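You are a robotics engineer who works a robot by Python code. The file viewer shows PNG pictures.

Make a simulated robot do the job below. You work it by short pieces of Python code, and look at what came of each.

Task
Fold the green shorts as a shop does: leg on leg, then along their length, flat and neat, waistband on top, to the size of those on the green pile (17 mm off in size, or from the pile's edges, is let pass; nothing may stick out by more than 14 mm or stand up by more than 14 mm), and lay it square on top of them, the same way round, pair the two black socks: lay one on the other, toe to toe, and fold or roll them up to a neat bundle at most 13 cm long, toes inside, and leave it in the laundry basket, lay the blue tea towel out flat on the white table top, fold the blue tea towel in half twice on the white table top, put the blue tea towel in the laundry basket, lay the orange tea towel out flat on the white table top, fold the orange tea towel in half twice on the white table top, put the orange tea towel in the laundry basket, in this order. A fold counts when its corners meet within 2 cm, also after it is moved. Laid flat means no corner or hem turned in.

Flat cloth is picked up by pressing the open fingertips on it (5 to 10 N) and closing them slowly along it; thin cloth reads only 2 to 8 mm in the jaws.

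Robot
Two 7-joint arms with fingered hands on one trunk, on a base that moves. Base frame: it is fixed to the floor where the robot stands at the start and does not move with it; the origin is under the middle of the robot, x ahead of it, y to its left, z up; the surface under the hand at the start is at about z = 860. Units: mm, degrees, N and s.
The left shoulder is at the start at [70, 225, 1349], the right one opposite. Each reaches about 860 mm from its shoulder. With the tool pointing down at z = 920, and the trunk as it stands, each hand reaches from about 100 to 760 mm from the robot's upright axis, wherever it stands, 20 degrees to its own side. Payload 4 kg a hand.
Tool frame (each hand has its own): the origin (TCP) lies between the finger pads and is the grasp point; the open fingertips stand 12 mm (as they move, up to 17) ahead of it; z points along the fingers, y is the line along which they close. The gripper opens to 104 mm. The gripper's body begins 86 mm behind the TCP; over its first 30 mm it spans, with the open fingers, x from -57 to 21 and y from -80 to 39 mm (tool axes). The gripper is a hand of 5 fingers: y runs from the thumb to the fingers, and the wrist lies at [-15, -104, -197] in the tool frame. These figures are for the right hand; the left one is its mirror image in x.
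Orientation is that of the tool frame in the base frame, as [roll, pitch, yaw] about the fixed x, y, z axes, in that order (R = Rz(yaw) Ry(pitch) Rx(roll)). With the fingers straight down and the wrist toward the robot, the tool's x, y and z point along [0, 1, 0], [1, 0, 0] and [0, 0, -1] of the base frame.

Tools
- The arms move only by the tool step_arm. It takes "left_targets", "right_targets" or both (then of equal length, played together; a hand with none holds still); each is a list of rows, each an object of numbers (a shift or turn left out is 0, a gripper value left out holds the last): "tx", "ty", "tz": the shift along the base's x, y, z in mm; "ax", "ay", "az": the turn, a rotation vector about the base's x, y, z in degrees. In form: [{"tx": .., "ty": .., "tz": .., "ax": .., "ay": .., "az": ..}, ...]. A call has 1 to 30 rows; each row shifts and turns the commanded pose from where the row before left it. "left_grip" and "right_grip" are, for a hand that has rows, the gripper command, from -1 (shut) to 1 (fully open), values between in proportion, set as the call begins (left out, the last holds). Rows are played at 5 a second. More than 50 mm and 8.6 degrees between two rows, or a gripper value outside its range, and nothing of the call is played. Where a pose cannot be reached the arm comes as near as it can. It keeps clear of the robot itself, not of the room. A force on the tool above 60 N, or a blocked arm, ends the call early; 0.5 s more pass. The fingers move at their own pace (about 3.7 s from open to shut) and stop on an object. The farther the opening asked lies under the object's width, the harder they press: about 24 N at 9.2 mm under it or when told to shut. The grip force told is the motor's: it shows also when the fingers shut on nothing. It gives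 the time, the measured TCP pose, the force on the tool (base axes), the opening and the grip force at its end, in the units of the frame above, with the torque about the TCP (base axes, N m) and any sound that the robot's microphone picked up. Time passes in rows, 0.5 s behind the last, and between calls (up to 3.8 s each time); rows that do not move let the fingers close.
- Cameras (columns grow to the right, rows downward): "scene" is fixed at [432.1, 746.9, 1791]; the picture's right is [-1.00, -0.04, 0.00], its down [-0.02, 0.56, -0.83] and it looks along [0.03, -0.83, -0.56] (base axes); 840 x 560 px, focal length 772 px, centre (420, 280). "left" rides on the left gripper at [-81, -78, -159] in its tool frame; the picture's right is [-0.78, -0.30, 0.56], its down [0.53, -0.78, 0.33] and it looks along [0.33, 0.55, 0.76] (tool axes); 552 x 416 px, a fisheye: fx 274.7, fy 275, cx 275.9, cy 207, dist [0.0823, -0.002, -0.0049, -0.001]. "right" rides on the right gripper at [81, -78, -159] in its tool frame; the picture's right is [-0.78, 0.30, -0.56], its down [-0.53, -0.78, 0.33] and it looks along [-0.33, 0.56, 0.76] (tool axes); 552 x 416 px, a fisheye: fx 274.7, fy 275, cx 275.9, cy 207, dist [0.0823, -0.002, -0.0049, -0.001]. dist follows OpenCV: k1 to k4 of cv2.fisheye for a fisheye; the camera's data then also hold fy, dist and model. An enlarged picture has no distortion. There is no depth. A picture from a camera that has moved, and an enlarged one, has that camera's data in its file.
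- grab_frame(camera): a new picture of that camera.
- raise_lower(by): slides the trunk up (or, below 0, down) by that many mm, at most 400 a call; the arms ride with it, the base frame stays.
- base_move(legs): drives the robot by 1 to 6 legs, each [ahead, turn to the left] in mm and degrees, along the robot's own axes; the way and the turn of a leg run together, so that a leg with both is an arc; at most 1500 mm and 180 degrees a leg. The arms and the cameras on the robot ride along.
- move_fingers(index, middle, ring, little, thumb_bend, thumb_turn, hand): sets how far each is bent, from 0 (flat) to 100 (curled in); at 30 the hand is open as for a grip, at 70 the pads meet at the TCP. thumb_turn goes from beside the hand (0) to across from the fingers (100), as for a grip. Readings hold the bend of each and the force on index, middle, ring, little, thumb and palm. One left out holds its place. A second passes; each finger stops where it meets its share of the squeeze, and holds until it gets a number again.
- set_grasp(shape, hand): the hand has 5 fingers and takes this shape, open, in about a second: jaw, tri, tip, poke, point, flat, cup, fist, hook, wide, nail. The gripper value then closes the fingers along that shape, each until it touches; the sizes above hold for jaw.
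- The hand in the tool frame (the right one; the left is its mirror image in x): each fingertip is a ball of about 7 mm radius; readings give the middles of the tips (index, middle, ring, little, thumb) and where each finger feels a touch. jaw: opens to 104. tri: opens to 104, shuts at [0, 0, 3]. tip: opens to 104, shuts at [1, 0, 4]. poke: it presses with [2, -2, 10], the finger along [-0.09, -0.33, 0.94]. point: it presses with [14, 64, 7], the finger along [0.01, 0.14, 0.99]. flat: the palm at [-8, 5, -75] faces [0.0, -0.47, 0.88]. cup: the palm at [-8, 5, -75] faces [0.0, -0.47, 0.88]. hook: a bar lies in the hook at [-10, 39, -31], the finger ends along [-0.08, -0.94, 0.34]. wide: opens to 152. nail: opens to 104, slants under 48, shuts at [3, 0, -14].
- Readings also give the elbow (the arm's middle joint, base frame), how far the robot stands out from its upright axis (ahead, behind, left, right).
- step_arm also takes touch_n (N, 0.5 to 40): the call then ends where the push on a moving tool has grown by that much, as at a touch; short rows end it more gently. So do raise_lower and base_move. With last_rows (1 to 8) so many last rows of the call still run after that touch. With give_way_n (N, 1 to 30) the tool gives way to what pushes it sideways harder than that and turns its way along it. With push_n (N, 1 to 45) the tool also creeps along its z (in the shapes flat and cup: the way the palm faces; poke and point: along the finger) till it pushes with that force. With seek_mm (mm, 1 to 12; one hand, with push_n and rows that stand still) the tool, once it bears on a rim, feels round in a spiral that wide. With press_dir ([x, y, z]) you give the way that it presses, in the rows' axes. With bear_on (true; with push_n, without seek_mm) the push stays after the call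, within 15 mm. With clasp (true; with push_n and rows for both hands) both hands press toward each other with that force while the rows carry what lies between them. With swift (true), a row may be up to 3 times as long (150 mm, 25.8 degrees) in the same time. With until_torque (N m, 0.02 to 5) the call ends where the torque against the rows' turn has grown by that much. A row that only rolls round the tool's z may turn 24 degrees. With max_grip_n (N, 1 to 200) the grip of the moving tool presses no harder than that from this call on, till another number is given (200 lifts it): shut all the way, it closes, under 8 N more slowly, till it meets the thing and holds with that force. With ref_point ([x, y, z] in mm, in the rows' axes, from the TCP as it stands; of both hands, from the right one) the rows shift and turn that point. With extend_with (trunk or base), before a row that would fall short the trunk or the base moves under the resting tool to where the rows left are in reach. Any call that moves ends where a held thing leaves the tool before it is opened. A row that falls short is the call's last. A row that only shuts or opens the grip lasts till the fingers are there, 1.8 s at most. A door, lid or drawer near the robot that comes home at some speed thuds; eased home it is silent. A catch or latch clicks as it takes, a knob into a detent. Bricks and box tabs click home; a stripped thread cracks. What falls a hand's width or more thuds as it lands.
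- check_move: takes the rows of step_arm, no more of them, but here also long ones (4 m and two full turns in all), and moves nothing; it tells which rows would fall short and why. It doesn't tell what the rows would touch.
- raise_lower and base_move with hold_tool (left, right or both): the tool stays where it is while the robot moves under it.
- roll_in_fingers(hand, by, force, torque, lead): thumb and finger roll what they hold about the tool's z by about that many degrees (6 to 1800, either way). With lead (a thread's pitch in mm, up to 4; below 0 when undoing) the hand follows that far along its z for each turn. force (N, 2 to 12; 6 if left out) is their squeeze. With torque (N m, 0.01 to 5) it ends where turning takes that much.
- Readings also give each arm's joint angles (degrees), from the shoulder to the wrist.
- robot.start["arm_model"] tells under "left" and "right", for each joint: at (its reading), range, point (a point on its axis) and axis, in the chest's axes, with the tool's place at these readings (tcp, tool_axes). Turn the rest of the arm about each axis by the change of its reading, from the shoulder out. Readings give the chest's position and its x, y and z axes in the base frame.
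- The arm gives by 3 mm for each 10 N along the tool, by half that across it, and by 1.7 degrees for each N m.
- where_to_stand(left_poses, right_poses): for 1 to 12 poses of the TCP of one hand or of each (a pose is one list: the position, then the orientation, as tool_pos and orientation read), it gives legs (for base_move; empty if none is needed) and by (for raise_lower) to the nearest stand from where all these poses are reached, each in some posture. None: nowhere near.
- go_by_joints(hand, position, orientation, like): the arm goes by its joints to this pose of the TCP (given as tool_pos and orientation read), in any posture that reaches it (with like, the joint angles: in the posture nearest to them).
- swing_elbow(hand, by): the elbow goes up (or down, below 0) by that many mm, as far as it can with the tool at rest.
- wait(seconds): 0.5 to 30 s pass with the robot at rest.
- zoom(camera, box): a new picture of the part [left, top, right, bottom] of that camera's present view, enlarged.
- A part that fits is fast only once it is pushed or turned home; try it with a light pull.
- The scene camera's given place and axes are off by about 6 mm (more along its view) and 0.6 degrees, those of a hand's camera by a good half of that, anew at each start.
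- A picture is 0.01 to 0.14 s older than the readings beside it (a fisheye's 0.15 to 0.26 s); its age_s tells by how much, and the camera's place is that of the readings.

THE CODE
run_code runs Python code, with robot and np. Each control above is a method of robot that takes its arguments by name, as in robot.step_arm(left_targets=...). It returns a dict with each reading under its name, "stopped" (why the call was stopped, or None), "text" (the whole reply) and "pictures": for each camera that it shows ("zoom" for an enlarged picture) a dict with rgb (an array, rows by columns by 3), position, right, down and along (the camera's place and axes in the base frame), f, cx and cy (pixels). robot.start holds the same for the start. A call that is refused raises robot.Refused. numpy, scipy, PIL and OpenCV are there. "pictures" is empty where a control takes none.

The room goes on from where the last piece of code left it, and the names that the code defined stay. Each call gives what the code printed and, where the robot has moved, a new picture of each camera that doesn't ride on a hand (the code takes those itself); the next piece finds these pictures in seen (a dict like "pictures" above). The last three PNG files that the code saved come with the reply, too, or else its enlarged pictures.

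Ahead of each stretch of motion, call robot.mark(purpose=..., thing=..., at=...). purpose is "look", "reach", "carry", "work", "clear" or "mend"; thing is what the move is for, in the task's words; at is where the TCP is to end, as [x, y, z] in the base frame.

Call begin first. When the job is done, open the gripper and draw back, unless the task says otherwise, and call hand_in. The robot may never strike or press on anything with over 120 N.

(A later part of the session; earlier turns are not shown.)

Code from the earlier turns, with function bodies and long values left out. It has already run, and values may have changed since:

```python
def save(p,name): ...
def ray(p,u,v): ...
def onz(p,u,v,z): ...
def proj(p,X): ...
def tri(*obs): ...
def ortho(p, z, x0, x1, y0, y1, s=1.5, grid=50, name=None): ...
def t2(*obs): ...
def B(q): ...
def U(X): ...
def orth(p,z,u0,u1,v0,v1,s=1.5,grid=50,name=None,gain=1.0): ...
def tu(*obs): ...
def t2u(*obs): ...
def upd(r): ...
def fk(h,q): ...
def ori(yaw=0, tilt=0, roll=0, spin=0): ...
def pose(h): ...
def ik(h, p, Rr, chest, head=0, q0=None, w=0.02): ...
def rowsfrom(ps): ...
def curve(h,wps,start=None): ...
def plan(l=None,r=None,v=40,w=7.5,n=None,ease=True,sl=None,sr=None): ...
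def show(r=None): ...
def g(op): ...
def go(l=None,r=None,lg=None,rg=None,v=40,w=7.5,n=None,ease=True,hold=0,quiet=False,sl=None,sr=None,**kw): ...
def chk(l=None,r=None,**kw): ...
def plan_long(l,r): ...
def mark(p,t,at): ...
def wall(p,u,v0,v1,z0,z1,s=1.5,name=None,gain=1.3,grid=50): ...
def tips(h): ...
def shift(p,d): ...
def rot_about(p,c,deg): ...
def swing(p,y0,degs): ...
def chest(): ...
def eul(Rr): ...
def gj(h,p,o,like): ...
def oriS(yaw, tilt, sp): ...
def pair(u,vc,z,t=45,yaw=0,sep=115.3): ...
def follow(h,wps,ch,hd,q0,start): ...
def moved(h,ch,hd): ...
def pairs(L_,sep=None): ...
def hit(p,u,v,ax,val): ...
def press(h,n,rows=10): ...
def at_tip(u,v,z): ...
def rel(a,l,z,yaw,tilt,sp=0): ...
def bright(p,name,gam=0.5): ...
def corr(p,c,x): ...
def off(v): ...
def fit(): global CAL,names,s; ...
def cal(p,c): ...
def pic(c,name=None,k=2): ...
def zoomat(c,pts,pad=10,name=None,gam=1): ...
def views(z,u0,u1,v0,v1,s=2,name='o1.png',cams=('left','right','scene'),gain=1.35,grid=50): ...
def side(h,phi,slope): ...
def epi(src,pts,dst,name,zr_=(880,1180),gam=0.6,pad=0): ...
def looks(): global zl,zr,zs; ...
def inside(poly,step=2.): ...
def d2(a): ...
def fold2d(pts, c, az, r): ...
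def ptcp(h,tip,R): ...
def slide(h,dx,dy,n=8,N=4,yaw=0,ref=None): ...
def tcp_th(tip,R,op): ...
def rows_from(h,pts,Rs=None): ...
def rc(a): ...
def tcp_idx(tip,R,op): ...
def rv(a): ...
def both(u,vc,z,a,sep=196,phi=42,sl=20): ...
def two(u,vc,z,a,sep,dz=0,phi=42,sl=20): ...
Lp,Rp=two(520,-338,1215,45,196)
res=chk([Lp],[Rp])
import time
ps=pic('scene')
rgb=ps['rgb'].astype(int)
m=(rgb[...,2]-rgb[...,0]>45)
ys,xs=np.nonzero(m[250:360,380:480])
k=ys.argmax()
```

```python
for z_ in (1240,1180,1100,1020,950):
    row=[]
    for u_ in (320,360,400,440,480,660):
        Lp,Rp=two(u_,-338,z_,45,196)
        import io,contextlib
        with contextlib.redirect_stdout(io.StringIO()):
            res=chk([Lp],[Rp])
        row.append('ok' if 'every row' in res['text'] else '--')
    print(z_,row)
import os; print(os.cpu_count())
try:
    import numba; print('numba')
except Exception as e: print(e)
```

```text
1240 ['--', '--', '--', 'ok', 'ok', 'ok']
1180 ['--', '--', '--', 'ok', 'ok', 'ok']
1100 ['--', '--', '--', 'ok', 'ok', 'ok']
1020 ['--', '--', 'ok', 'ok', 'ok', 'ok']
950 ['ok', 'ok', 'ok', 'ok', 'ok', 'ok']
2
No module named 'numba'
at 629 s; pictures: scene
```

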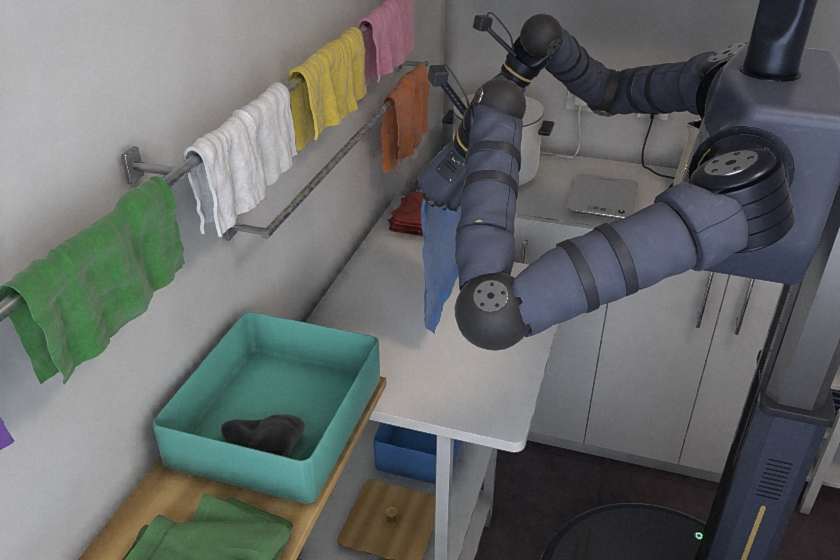

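```python
def simtowel(W,par,T_extra=0.9,NS=12,LEN=300.,dt=0.004,rec=False):
    # W: (M,K,2) waypoints incl. start at 0.2 s ; par: dict of arrays (M,)
    M,K,_=W.shape; ds=LEN/NS; G=9810.
    X=np.zeros((M,NS+1,2)); X[:,:,0]=W[:,0,0][:,None]+18; X[:,:,1]=W[:,0,1][:,None]+5-ds*np.arange(NS+1)
    hook=np.radians(par['hook'])
    X[:,-1,0]=X[:,-2,0]-ds*np.sin(hook); X[:,-1,1]=X[:,-2,1]-ds*np.cos(hook)
    Vv=np.zeros_like(X)
    kb=(G*par['c']**3/ds**2)[:,None]   # moment per rad / node mass
    My=(G*ds*0.5*np.sin(hook)*1.05*par['fr']+1e9*(1-par['fr']))[:,None]
    th0=np.zeros((M,NS-1)); th0[:,-1]=-(hook+G*ds*0.5*np.sin(hook)/kb[:,0])
    im=np.ones(NS+1); im[0]=0; im[-1]=2
    a1=W[:,0].copy(); a2=W[:,0].copy()
    n=int(((K-1)*0.2+T_extra)/dt); umax=np.zeros(M); zmax=np.zeros(M); land=np.full(M,np.nan); hist=[]; wall=np.zeros(M,bool)
    for it in range(n):
        t=it*dt; k=min(int(t/0.2),K-2); f=min((t-0.2*k)/0.2,1.)
        tg=W[:,k]*(1-f)+W[:,k+1]*f
        a1+=(tg-a1)*(dt/par['t1'])[:,None]; a2+=(a1-a2)*(dt/par['t2'])[:,None]
        E=X[:,1:]-X[:,:-1]; ln=np.hypot(E[...,0],E[...,1]); Tn=E/ln[...,None]; N=np.stack([-Tn[...,1],Tn[...,0]],-1)
        th=np.arctan2(Tn[:,:-1,0]*Tn[:,1:,1]-Tn[:,:-1,1]*Tn[:,1:,0],(Tn[:,:-1]*Tn[:,1:]).sum(-1))
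        Mo=kb*(th-th0); Mc=np.clip(Mo,-My,My); th0=th-Mc/kb
        F=np.zeros_like(X)
        fa=(Mc/ds)[...,None]*N[:,:-1]; fb=(Mc/ds)[...,None]*N[:,1:]
        F[:,:-2]-=fa; F[:,1:-1]+=fa+fb; F[:,2:]-=fb
        A=F*im[None,:,None]; A[...,1]-=G
        Nn=np.concatenate([N[:,:1],(N[:,1:]+N[:,:-1])/2,N[:,-1:]],1); vn=(Vv*Nn).sum(-1)
        A-=(par['cq'][:,None]*vn*np.abs(vn))[...,None]*Nn+par['cl'][:,None,None]*Vv
        Vv=Vv+A*dt; Y=X+Vv*dt; Y[:,0]=a2+[18,5]
        pen=np.zeros((M,NS+1))
        for j in range(10):
            for o in (0,1):
                i0=np.arange(o,NS,2); d=Y[:,i0+1]-Y[:,i0]; l=np.hypot(d[...,0],d[...,1]); c=((l-ds)/l/(im[i0]+im[i0+1]))[...,None]*d
                Y[:,i0]+=c*im[i0][None,:,None]; Y[:,i0+1]-=c*im[i0+1][None,:,None]
            p=np.maximum(863-Y[...,1],0); Y[...,1]+=p; pen+=p
            if j in (4,9):
                dx=Y[...,0]-X[...,0]; Y[...,0]-=np.sign(dx)*np.minimum(np.abs(dx),par['mu'][:,None]*pen); pen[:]=0
            Y[...,0]=np.minimum(Y[...,0],800)
        Vv=(Y-X)/dt; X=Y
        umax=np.maximum(umax,X[...,0].max(1)); zmax=np.maximum(zmax,X[:,-1,1])
        tch=np.isnan(land)&(X[:,1:,1].min(1)<863.5)
        land[tch]=np.degrees(np.arctan2(Tn[tch,-1,0],-Tn[tch,-1,1]))
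        if rec and it%10==0: hist.append(X.copy())
    ext=X[:,-1,0]-X[:,0,0]
    return dict(ext=ext,land=land,umax=umax,zmax=zmax,X=X,hist=hist)
import itertools
def combos():
    out=[]
    for (t1,t2),(cq,cl),(c,fr) in itertools.product([(0.03,0.03),(0.08,0.08),(0.18,0.05)],[(0.001,0.5),(0.005,1.0),(0.004,3.0)],[(20,1.),(28,0.)]):
        out.append(dict(t1=t1,t2=t2,cq=cq,cl=cl,c=c,fr=fr,mu=0.3,hook=50.))
    return out
CB=combos()
def evalW(Ws,rec=False):
    Ws=np.array(Ws,float); M=len(Ws); n=len(CB)
    par={k:np.tile([c[k] for c in CB],M).astype(float) for k in CB[0]}
    o=simtowel(np.repeat(Ws,n,0),par,rec=rec)
    return {k:(v.reshape(M,n,*v.shape[1:]) if k!='hist' else v) for k,v in o.items()}
t0=time.time()
Ws=[[(520,1215),(445,1200),(445,1190),(560,1190),(660,1190),(560,1090),(450,1000),(380,930),(345,892)],
    [(520,1215),(445,1190),(580,1190),(660,1180),(540,1090),(440,1000),(370,920),(345,892),(345,892)],
    [(520,1215),(480,1200),(440,1180),(585,1180),(640,1170),(520,1080),(420,980),(360,910),(345,892)]]
o=evalW(Ws)
np.set_printoptions(linewidth=200)
for k in ('ext','land','umax','zmax'): print(k); print(np.round(o[k]))
print(time.time()-t0)
```

```text
ext
[[223. 218. 225. 276. 185. 235. 234. 233. 231. 234. 188. 236. 244. 242. 238. 237. 188. 235.]
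 [237. 237. 277. 275. 235. 234. 236. 235. 230. 233. 186. 282. 251. 251. 235. 234. 188. 234.]
 [231. 230. 272. 269. 182. 233. 232. 231. 226. 229. 185. 280. 243. 242. 232. 230. 188. 229.]]
land
[[ 74.  41. -43. -50. -57. -59.  29.  22. -54. -56. -63. -64.  19.  11. -54. -54. -62. -62.]
 [-22. -36. -36. -52. -45. -59. -33. -43. -46. -56. -55. -63. -33. -41. -47. -53. -56. -60.]
 [-40. -39. -44. -50. -53. -58. -31. -40. -45. -54. -55. -60. -30. -39. -45. -51. -54. -58.]]
umax
[[800. 800. 730. 730. 686. 686. 794. 791. 706. 701. 672. 671. 759. 755. 695. 686. 659. 661.]
 [782. 779. 717. 719. 679. 676. 760. 756. 689. 687. 658. 662. 722. 722. 678. 675. 651. 655.]
 [782. 776. 713. 713. 669. 668. 762. 757. 686. 683. 655. 655. 722. 722. 673. 668. 645. 648.]]
zmax
[[ 965.  975.  960.  965.  956.  959.  957.  957.  950.  948.  944.  942.  945.  942.  939.  936.  934.  932.]
 [1028. 1029.  991.  995.  976.  980.  969.  969.  953.  955.  944.  945.  947.  945.  938.  938.  932.  931.]
 [1007. 1011.  982.  986.  967.  972.  961.  962.  947.  948.  938.  938.  942.  940.  933.  932.  929.  929.]]
0.5657086372375488
at 629 s; pictures: none, as the robot has not moved
```

```python
def fixW(W,vmax=140):
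    W=np.array(W,float)
    for _ in range(4):
        W[...,1]=np.clip(W[...,1],892,1260); W[...,0]=np.minimum(W[...,0],660)
        W[...,0]=np.maximum(W[...,0],np.interp(W[...,1],[892,950,1020,1100],[345,345,400,440]))
        for k in range(1,W.shape[-2]):
            d=W[...,k,:]-W[...,k-1,:]; l=np.linalg.norm(d,axis=-1,keepdims=True)
            W[...,k,:]=W[...,k-1,:]+d*np.minimum(1,vmax/np.maximum(l,1e-6))
    return W
def score(o,W):
    X=o['X']; toe=X[...,-1,0]-X[...,-2,0]
    ok=(o['ext']>275)&(toe>10)
    return (ok*30+np.clip(np.nan_to_num(o['land'],nan=-60),-60,30)*0.5).mean(1)-np.linalg.norm(W[:,-1]-[345,892],axis=-1)*0.3, ok
def cem(mu,sd,it=12,M=80,seed=0,vmax=140):
    rng=np.random.default_rng(seed); mu=np.array(mu,float); sd=np.full(mu.shape,float(sd)); sd[0]=0; sd[-1]=0
    for i in range(it):
        W=fixW(mu+sd*rng.standard_normal((M,)+mu.shape),vmax); W[0]=fixW(mu,vmax)
        o=evalW(W); s,ok=score(o,W); e=np.argsort(-s)[:10]
        mu=W[e].mean(0); sd=0.5*sd+0.6*W[e].std(0); mu[-1]=[345,892]; sd[-1]=0
    b=e[0]; print(round(s[b],1),ok[b].astype(int),np.round(o['land'][b]),np.round(W[b]).tolist()); return W[b]
t0=time.time()
Wa=cem([(520,1215),(440,1200),(440,1190),(560,1190),(660,1170),(560,1070),(450,990),(380,920),(345,892)],35,it=8,M=60)
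print(time.time()-t0)
```

```text
36.5 [0 1 1 1 1 1 1 1 1 1 1 1 1 1 1 1 1 1] [121.  99.  79.  42.  54.  21.  45.  35.  21.  12.  13.   2.  13.  13.   4.   0.  -5.  -9.] [[520.0, 1215.0], [453.0, 1260.0], [473.0, 1166.0], [544.0, 1231.0], [643.0, 1175.0], [514.0, 1183.0], [551.0, 1073.0], [455.0, 971.0], [345.0, 892.0]]
35.52279257774353
at 629 s; pictures: none, as the robot has not moved
```

```python
t0=time.time()
Wb=cem([(520,1215),(440,1230),(550,1240),(660,1220),(560,1180),(520,1060),(430,960),(345,892)],35,it=8,M=60,seed=1)
print(time.time()-t0)
from PIL import Image, ImageDraw
def drawsim(Ws,idx=(0,2,6,8,10,14,16),name='sim.png'):
    im=Image.new('RGB',(270*len(idx),260*len(Ws)),'white'); d=ImageDraw.Draw(im)
    for a,W in enumerate(Ws):
        o=evalW([W],rec=True)
        for b,i in enumerate(idx):
            H=o['hist']
            for k,X in enumerate(H):
                if k<len(W)*5-28 or k%2: continue
                c=int(255*k/len(H)); pts=[(b*270+(x-300)*0.5,a*260+250-(z-850)*0.55) for x,z in X[i]]
                d.line(pts,fill=(c,0,255-c))
            d.line([(b*270+(x-300)*0.5,a*260+250-(z-850)*0.55) for x,z in H[-1][i]],fill=(0,160,0),width=2)
    im.save(name)
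drawsim([Wa,Wb])
```

```text
38.3 [1 1 1 1 1 1 1 1 1 1 1 1 1 1 1 1 1 1] [123.  84.  81.  39.  63.  22.  45.  22.  32.   8.  22.   2.  15.   2.  11.  -4.  -0. -11.] [[520.0, 1215.0], [455.0, 1199.0], [559.0, 1151.0], [652.0, 1255.0], [529.0, 1189.0], [531.0, 1067.0], [452.0, 951.0], [345.0, 892.0]]
34.96678876876831
at 629 s; pictures: sim.png
```

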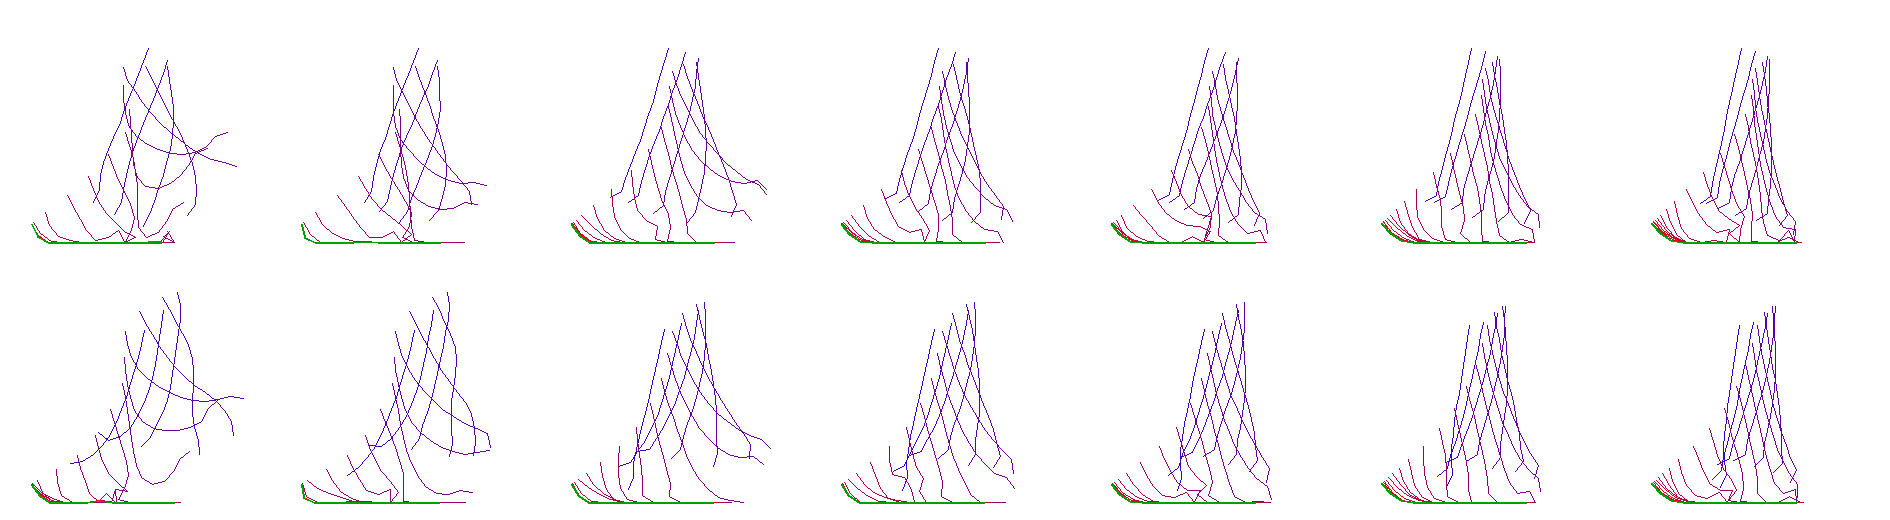

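```python
def score2(Ws):
    Ws=np.array(Ws,float); M=len(Ws); n=len(CB)
    o=evalW(Ws,rec=True); H=np.array(o['hist']).reshape(-1,M,n,13,2)
    E=np.diff(H,axis=3); low=(H[...,1:,1]<875)|(H[...,:-1,1]<875)
    back=np.where(low,np.maximum(0,-E[...,0]/25.),0)
    back[...,-1]*=0.5
    bk=back.max((0,3))
    X=o['X']; toe=X[...,-1,0]-X[...,-2,0]
    ok=(toe>15)&(bk<0.3)
    s=(ok*20+(toe>15)*10-bk*25+np.clip(np.nan_to_num(o['land'],nan=-60),-60,35)*0.5).mean(1)
    return s,ok,o,bk
def cem2(mu,sd,it=8,M=60,seed=0,vmax=148):
    rng=np.random.default_rng(seed); mu=np.array(mu,float); end=mu[-1].copy(); sd=np.full(mu.shape,float(sd)); sd[0]=0; sd[-1]=0
    best=None
    for i in range(it):
        W=fixW(mu+sd*rng.standard_normal((M,)+mu.shape),vmax); W[0]=fixW(mu,vmax)
        if best is not None: W[1]=best
        s,ok,o,bk=score2(W); s-=np.linalg.norm(W[:,-1]-end,axis=-1)*0.2; e=np.argsort(-s)[:10]; best=W[e[0]].copy()
        mu=W[e].mean(0); sd=0.5*sd+0.6*W[e].std(0); mu[-1]=end; sd[-1]=0
    b=e[0]; print(round(s[b],1),ok[b].astype(int),np.round(o['land'][b]),np.round(bk[b],1),np.round(o['X'][b][:,-1,0]),np.round(W[b]).tolist(),sep='\n'); return W[b]
t0=time.time()
Wc=cem2([(520,1215),(445,1199),(555,1151),(655,1250),(530,1185),(490,1055),(410,950),(370,915)],28,it=11,M=60,seed=2)
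print(time.time()-t0)
drawsim([Wc])
```

```text
39.4
[1 1 1 1 1 1 1 1 1 1 1 1 1 1 1 1 1 1]
[126.  96. 101.  57.  68.  30.  55.  32.  31.  12.  20.   3.  21.   7.  10.  -2.   1.  -8.]
[0.  0.  0.  0.  0.  0.  0.1 0.3 0.  0.  0.  0.  0.1 0.1 0.  0.  0.  0.1]
[651. 640. 658. 655. 657. 657. 632. 612. 657. 651. 662. 659. 613. 603. 650. 645. 655. 652.]
[[520.0, 1215.0], [448.0, 1194.0], [572.0, 1172.0], [660.0, 1227.0], [516.0, 1211.0], [525.0, 1064.0], [435.0, 986.0], [370.0, 915.0]]
47.22229623794556
at 629 s; pictures: sim.png
```

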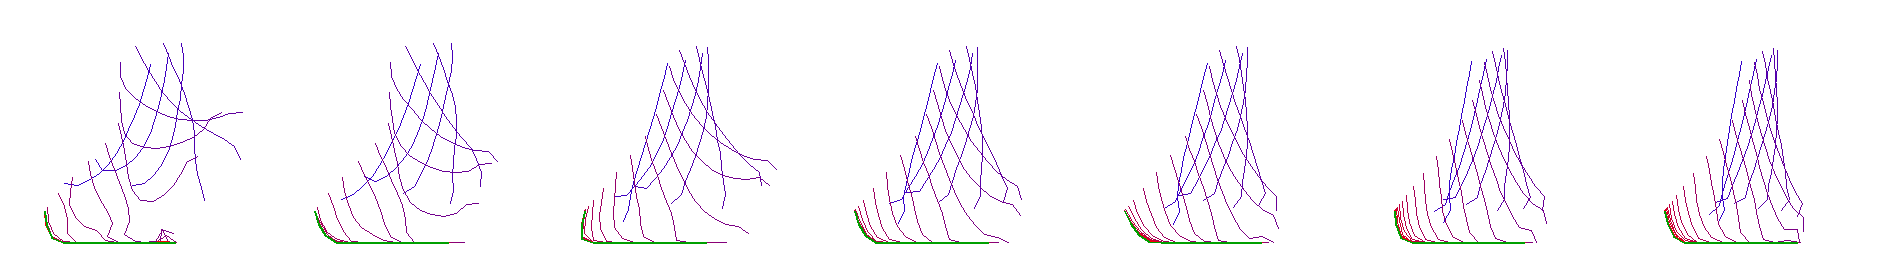

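```python
def fling(W):
    W=np.array(W,float); rows=[]
    for d in np.diff(W,axis=0):
        b=B([d[0],0,d[1]]); rows.append(dict(tx=float(b[0]),ty=float(b[1]),tz=float(b[2])))
    return rows
Wf=[(520,1215),(448,1194),(572,1172),(657,1227),(516,1211),(523,1066),(435,986),(375,920)]
rows=fling(Wf); print(np.linalg.norm(np.diff(np.array(Wf,float),axis=0),axis=1).round())
res=robot.check_move(left_targets=rows,right_targets=rows); print(res['text'][:200])
if 'every row' in res['text']:
    mark('mend','blue tea towel',(375,-338,920))
    r=robot.step_arm(left_targets=rows,right_targets=rows,swift=True); upd(r); print(r['stopped']); show()
    views(864,290,760,-500,-180,s=2,name='o1.png')
    pl=pic('left','l.png'); pr=pic('right','r.png')
```

```text
[ 75. 126. 101. 142. 145. 119.  89.]
every row is in reach
left fingertips at the last pose, as now bent (base frame): [[301.0, -333.0, 915.0], [289.0, -285.0, 957.0], [275.0, -274.0, 954.0], [266.0, -266.0, 952.0], [290.0, -339.0, 922.0
None
left pos [ 371.5 -239.4  921.3] y [ 0.53  0.67 -0.52] z [ 0.2  -0.7  -0.69] F [2.4 1.9 0. ] open 0.0 grip 15.1 ff [0.0, 0.1, 0.1, 0.0, 0.0, 0.0] q [26, 44, -79, 129, 6, -77, 157] elb [ 206.  136. 1123.]
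right pos [ 371.  -436.5  921.9] y [ 0.52 -0.67 -0.52] z [ 0.2   0.69 -0.69] F [0.5 2.9 3. ] open 0.0 grip 14.8 ff [0.0, 0.0, 0.1, 0.1, 0.0, 0.0] q [13, 54, -62, 131, 10, -67, 145] elb [ 131. -784. 1148.]
t 631.8 base [  16. -296.] -1.1 chest z 1347.9
at 632 s; pictures: scene, o1.png, l.png, r.png
```

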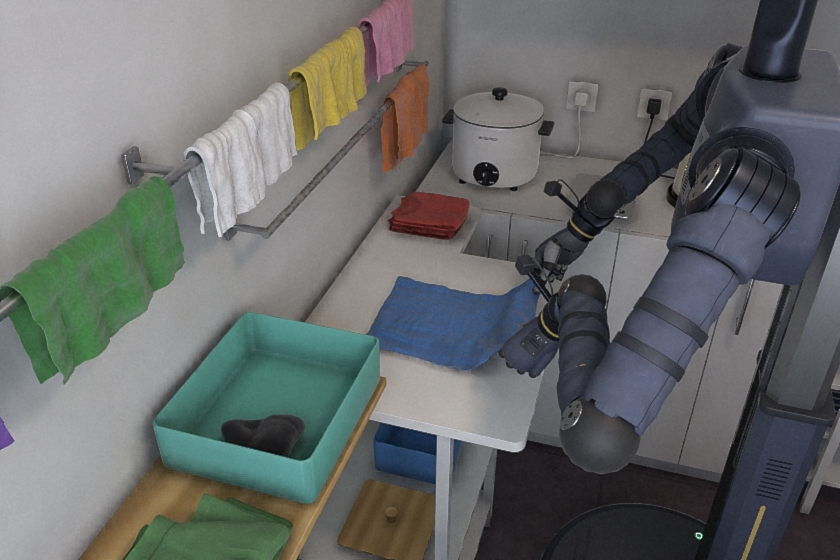

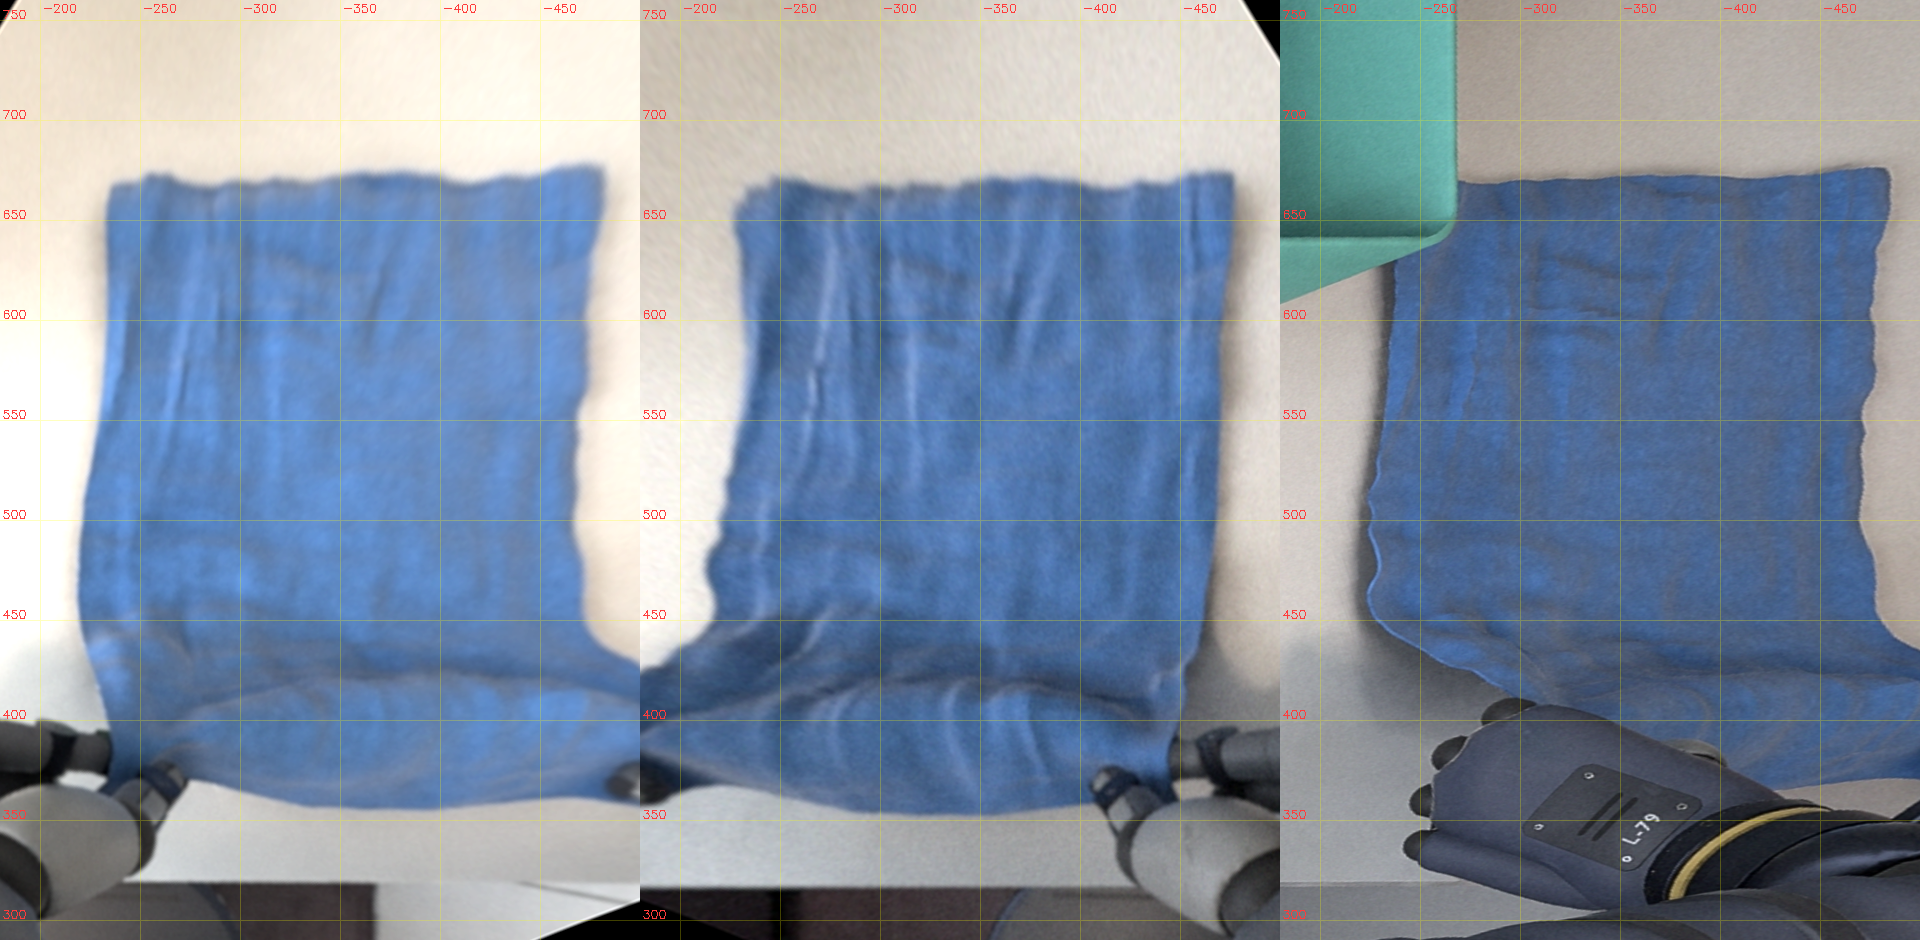

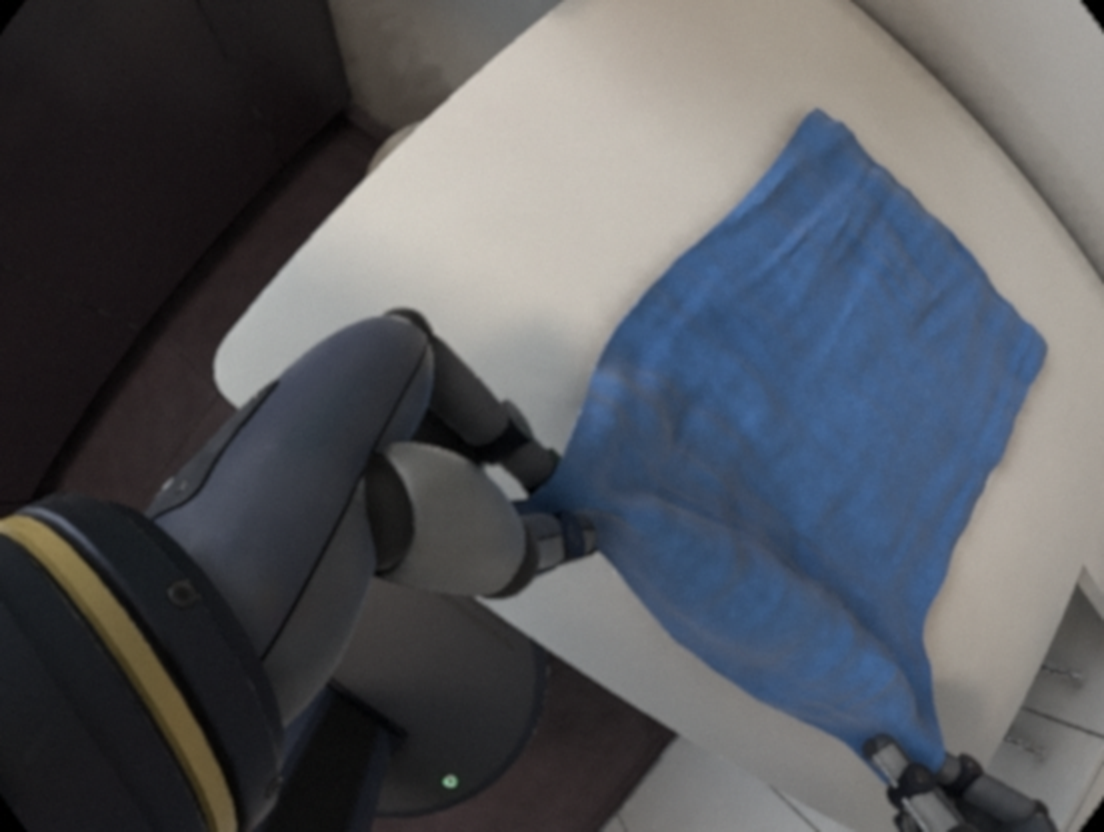

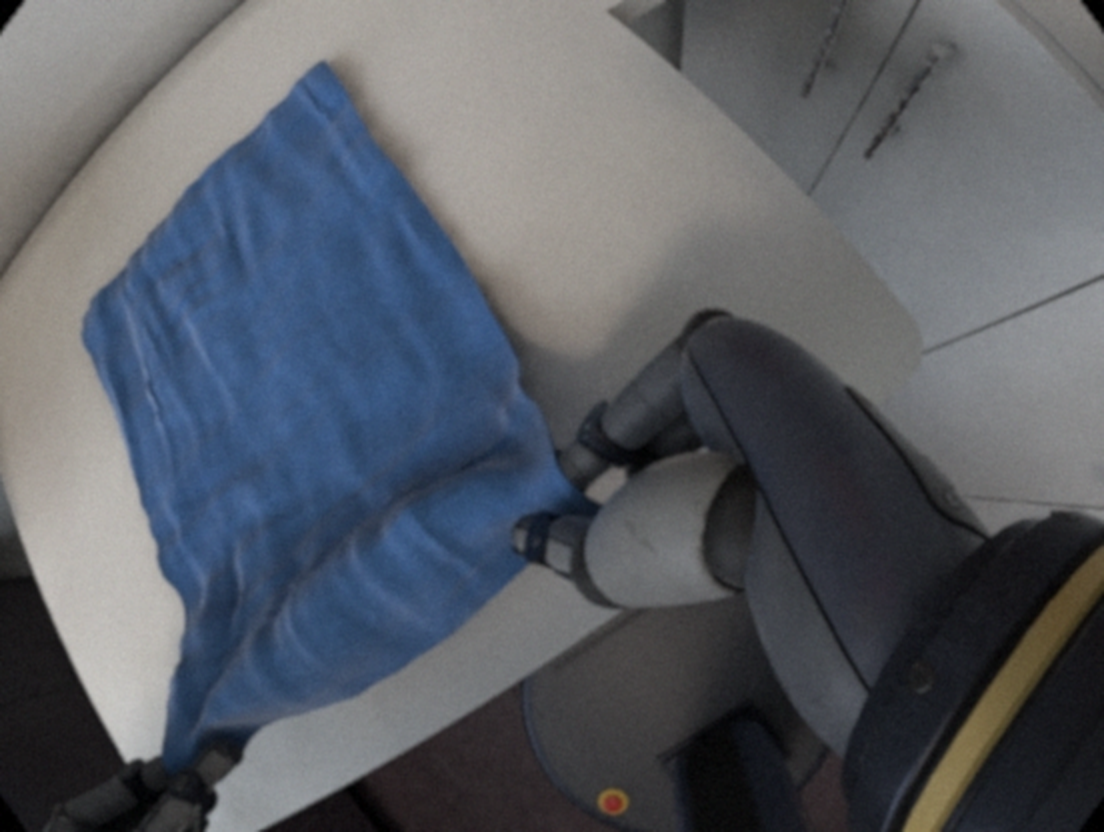

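```python
z1=zoomat('right',[(610,-430,864),(700,-430,864),(610,-490,864),(700,-490,864)],pad=8,name='z1.png',gam=0.7)
z2=zoomat('left',[(610,-220,864),(700,-220,864),(610,-290,864),(700,-290,864)],pad=8,name='z2.png',gam=0.8)
z3=zoomat('scene',[(600,-220,864),(700,-220,864),(600,-490,864),(700,-490,864)],pad=10,name='z3.png',gam=0.8)
```

```text
at 632 s; pictures: z1.png, z2.png, z3.png
```

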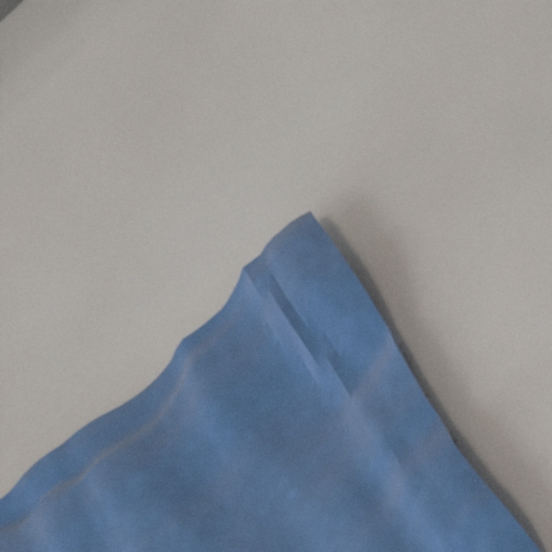

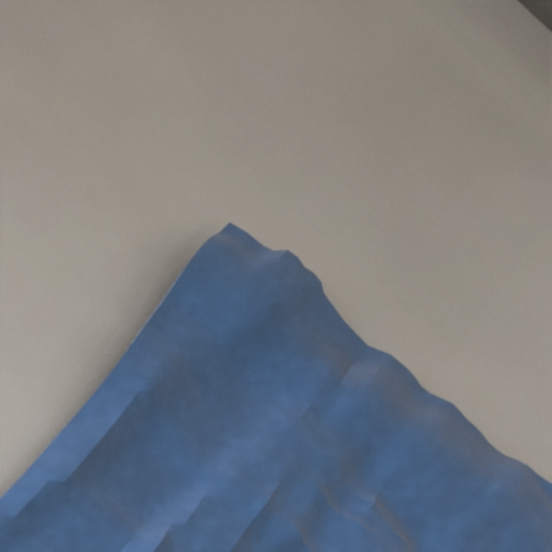

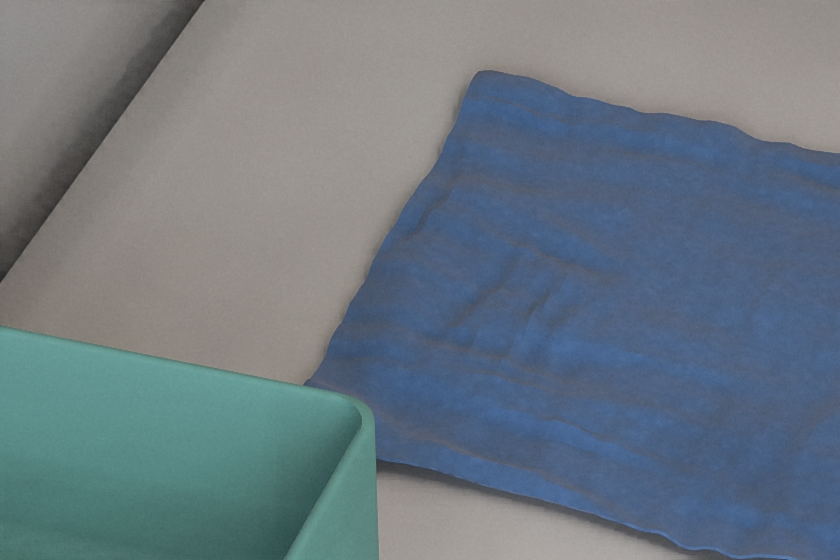

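```python
mark('carry','blue tea towel',(346,-338,888))
Lp,Rp=two(346,-340,888,45,198)
r=go([Lp],[Rp],n=3,quiet=True)
mark('clear','blue tea towel',(346,-340,915))
wp=[two(346,-340,888,45,200),two(346,-340,888,45,202),two(344,-340,888,45,214),two(342,-340,888,45,244),two(340,-340,890,45,280),two(338,-340,900,45,310),two(336,-340,918,45,320)]
def rows2(h,poses):
    from scipy.spatial.transform import Rotation as Ro
    p0,R0=pose(h); rows=[]
    Q=np.array([B(e) for e in np.eye(3)]).T
    for p,R_ in poses:
        d=Q@(np.array(p)-p0); a=Q@Ro.from_matrix(R_@R0.T).as_rotvec(degrees=True)
        rows.append(dict(tx=d[0],ty=d[1],tz=d[2],ax=a[0],ay=a[1],az=a[2])); p0,R0=np.array(p,float),R_
    return [{k:float(v) for k,v in r_.items()} for r_ in rows]
r=robot.step_arm(left_targets=rows2('left',[w_[0] for w_ in wp]),right_targets=rows2('right',[w_[1] for w_ in wp]),left_grip=g(26),right_grip=g(26)); upd(r); show()
views(864,290,720,-500,-180,s=2,name='o1.png')
pl=pic('left','l.png'); pr=pic('right','r.png')
```

```text
left pos [ 336.  -179.2  917.9] y [ 0.53  0.67 -0.53] z [ 0.2  -0.7  -0.68] F [ 1.4  1.1 -1.3] open 27.0 grip 0.1 ff [0.0, 0.0, 0.0, 0.1, 0.1, 0.1] q [13, 56, -72, 134, 1, -68, 156] elb [ 145.  187. 1157.]
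right pos [ 335.2 -500.2  918.4] y [ 0.53 -0.67 -0.53] z [ 0.2   0.7  -0.68] F [0.5 3.6 1.8] open 25.3 grip 0.1 ff [0.0, 0.1, 0.0, 0.1, 0.1, 0.0] q [4, 69, -60, 133, 7, -53, 151] elb [  95. -829. 1216.]
t 635.7 base [  16. -296.] -1.1 chest z 1348.7
at 636 s; pictures: scene, o1.png, l.png, r.png
```

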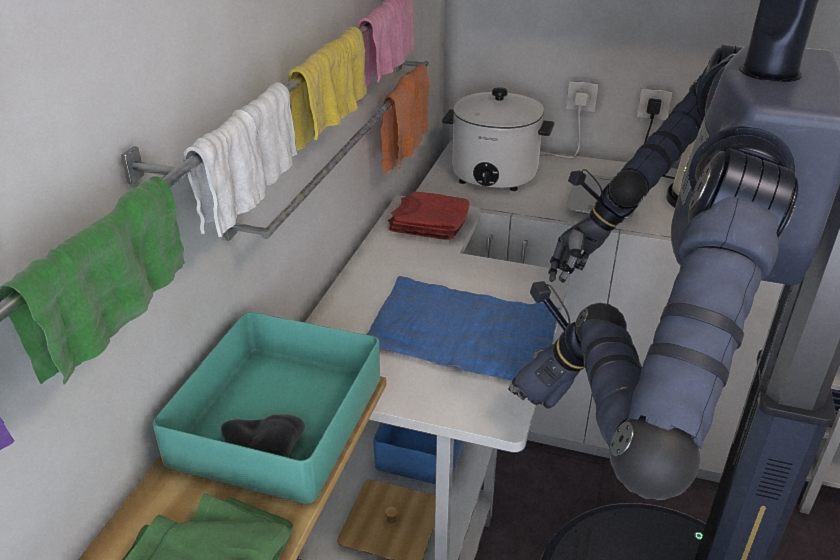

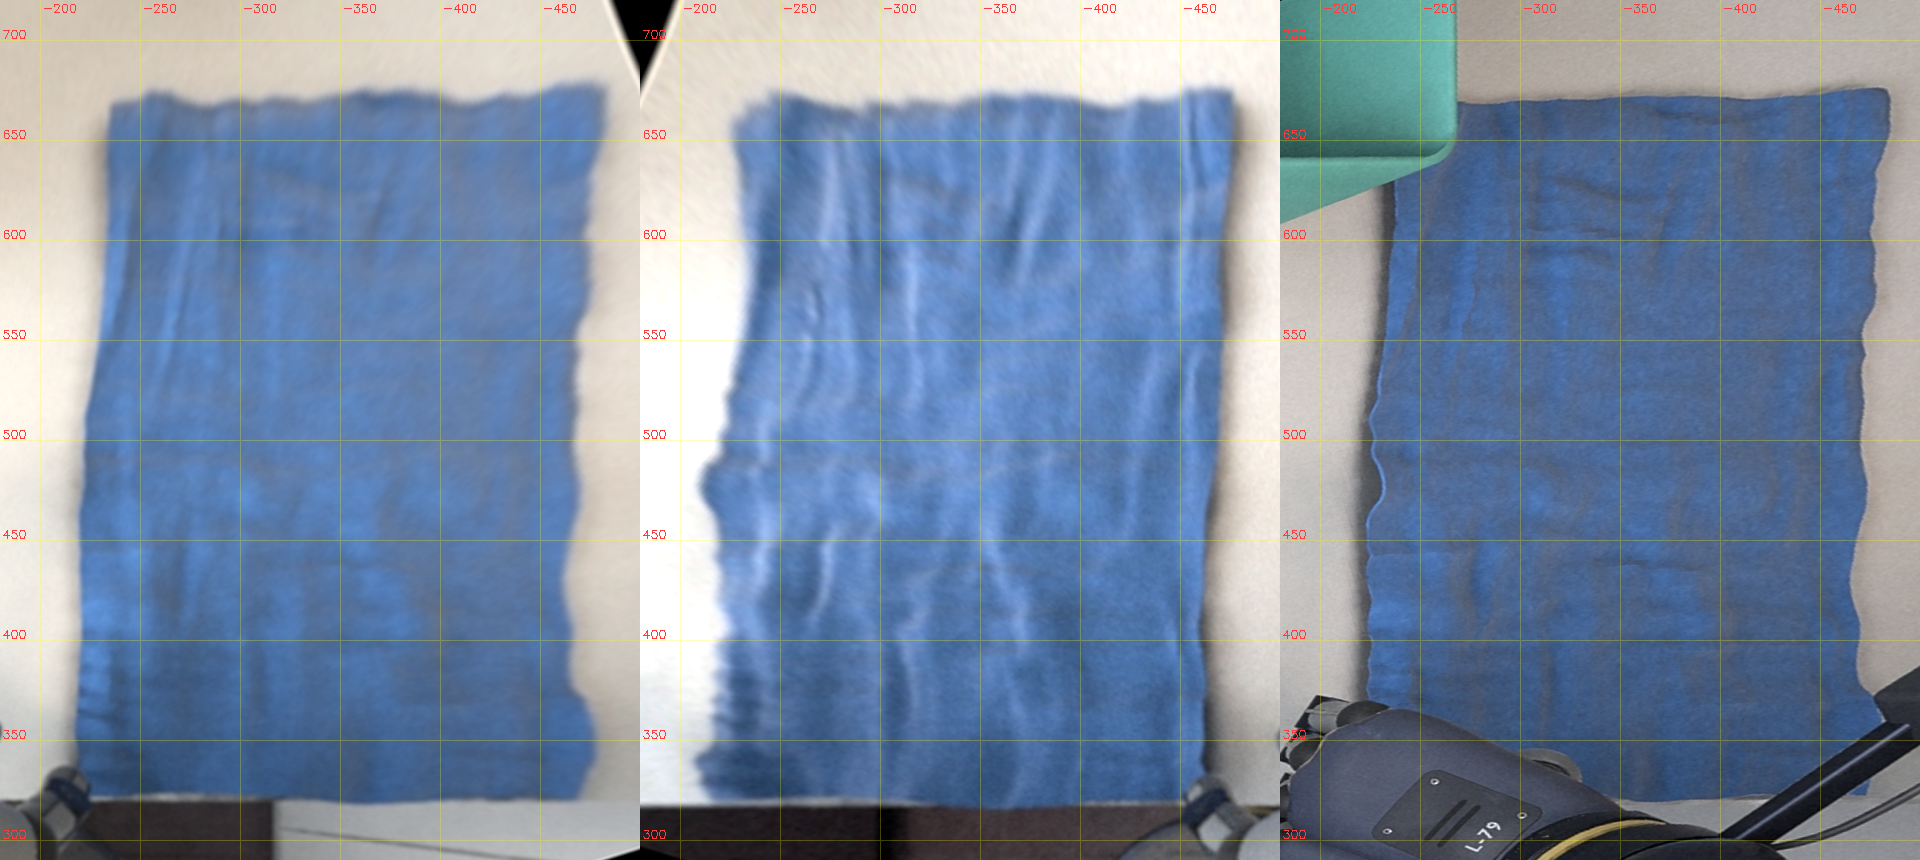

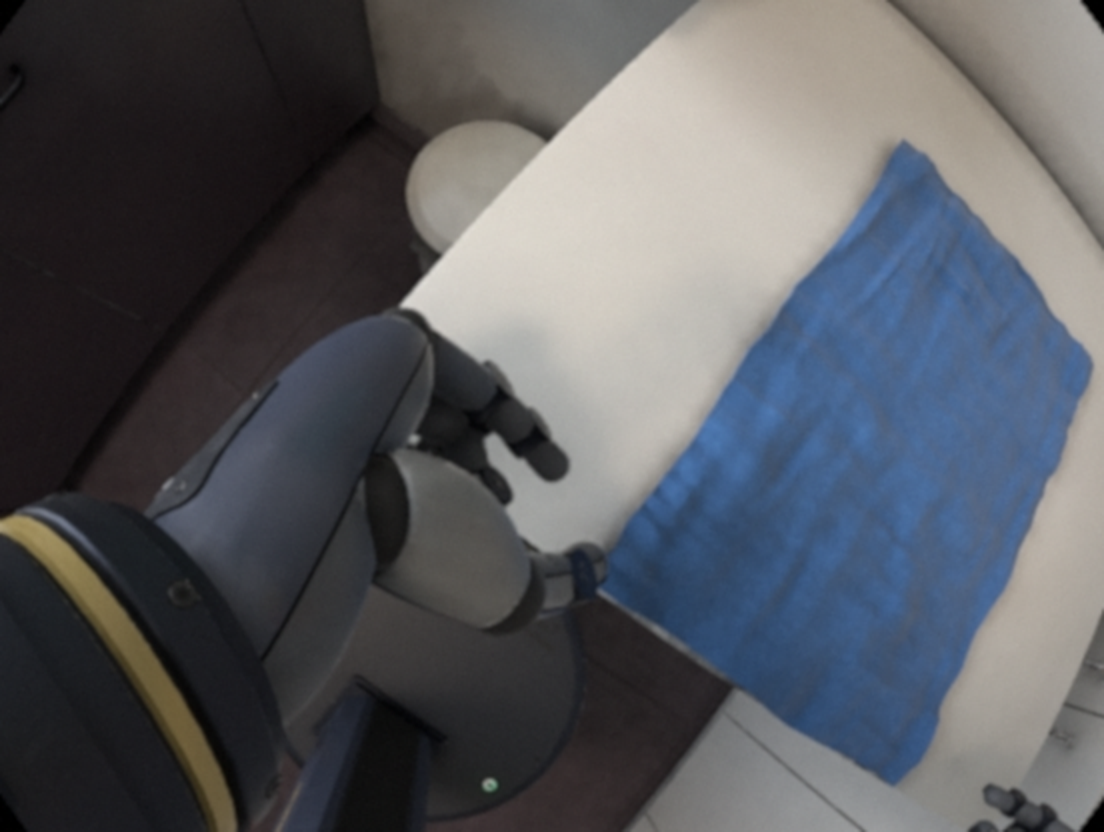

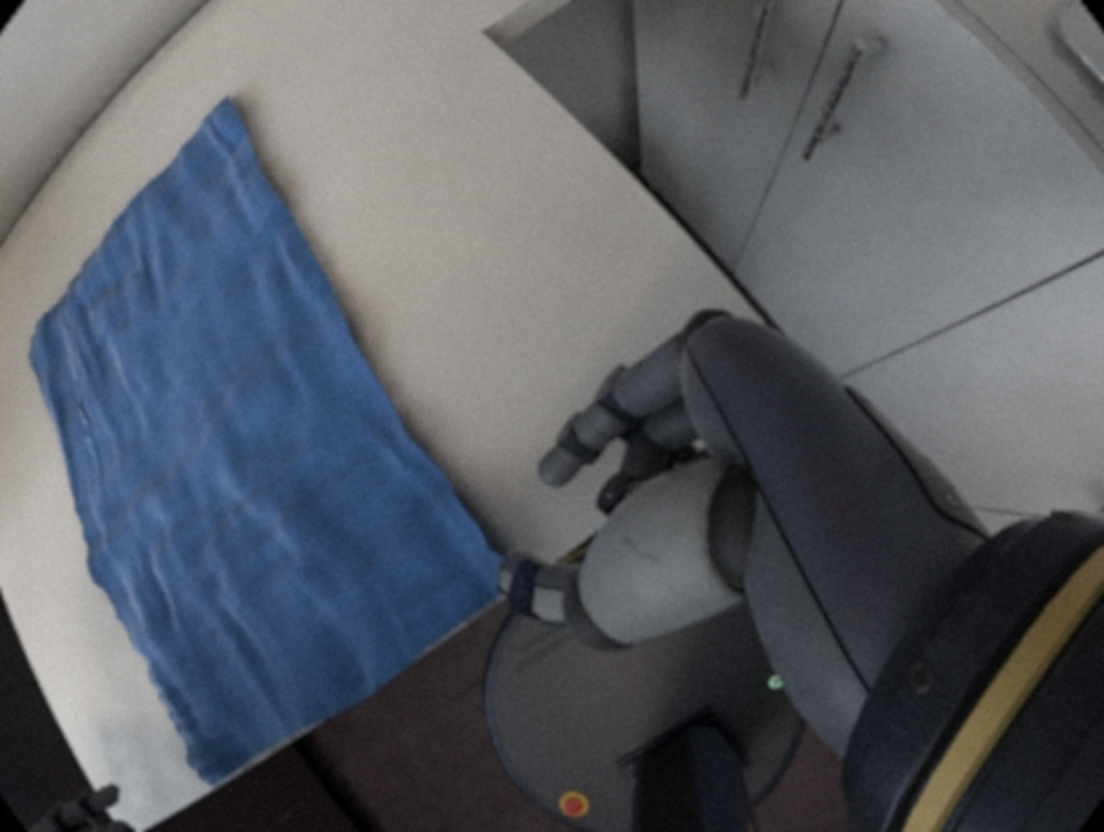

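```python
import io,contextlib
def okk(l=None,r=None):
    with contextlib.redirect_stdout(io.StringIO()):
        res=chk(l,r)
    return 'every row' in res['text'], res['text']
SG={'left':1,'right':-1}
def RE(h,psi,t): return ori(-SG[h]*psi,t)
print(np.round(RE('left',25,62),2)); print(np.round(rv(90),2))
for h in ('left','right'):
    p,R_=pose(h); print(h,np.round((tips(h)-p)@R_,1)[[0,4]].tolist())
print(tcp_idx(np.array([0,0,0.]),np.eye(3),32),tcp_th(np.array([0,0,0.]),np.eye(3),32),tcp_idx(np.array([0,0,0.]),np.eye(3),0),tcp_th(np.array([0,0,0.]),np.eye(3),0))
VV={'left':-239,'right':-446}
def plan(psi):
    out={}
    for h in SG:
        v=VV[h]; W=[]
        for (u,z,t) in [(346,905,26),(346,870,26),(333,870,52),(321,870,71)]:
            R_=RE(h,psi,t); W.append((tcp_idx(np.array([u,v,z]),R_,32),R_))
        R0=RE(h,psi,62)
        for (u,z,a) in [(309,868,0),(390,945,30),(462,1012,60),(545,945,85),(625,882,97)]:
            W.append((np.array([u,v,z]),rv(a)@R0))
        out[h]=W
    return out
for psi in (20,30,40):
    W=plan(psi); ok,t=okk(W['left'],W['right']); print(psi,ok,t[:400] if not ok else '')
```

```text
[[ 0.42  0.43  0.8 ]
 [ 0.91 -0.2  -0.37]
 [ 0.    0.88 -0.47]]
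[[ 0.  0.  1.]
 [ 0.  1.  0.]
 [-1.  0.  0.]]
left [[-1.5, 19.7, 4.1], [-0.2, -21.2, 2.7]]
right [[0.4, 19.7, 3.9], [-0.3, -22.2, 3.1]]
[  0.  -22.5  -4. ] [ 0.  23.5 -2. ] [ 0.  -6.5 -4. ] [ 0.   7.5 -2. ]
Traceback (most recent call last):
  File "code192", line 26, in <module>
    W=plan(psi); ok,t=okk(W['left'],W['right']); print(psi,ok,t[:400] if not ok else '')
                      ~~~^^^^^^^^^^^^^^^^^^^^^^
  File "code192", line 5, in okk
    res=chk(l,r)
  File "code6", line 90, in chk
    out,_=plan(l,r,v=48,w=8.3,ease=False,**kw)
          ~~~~^^^^^^^^^^^^^^^^^^^^^^^^^^^^^^^^
TypeError: plan() got an unexpected keyword argument 'v'
at 636 s; pictures: none, as the robot has not moved
```

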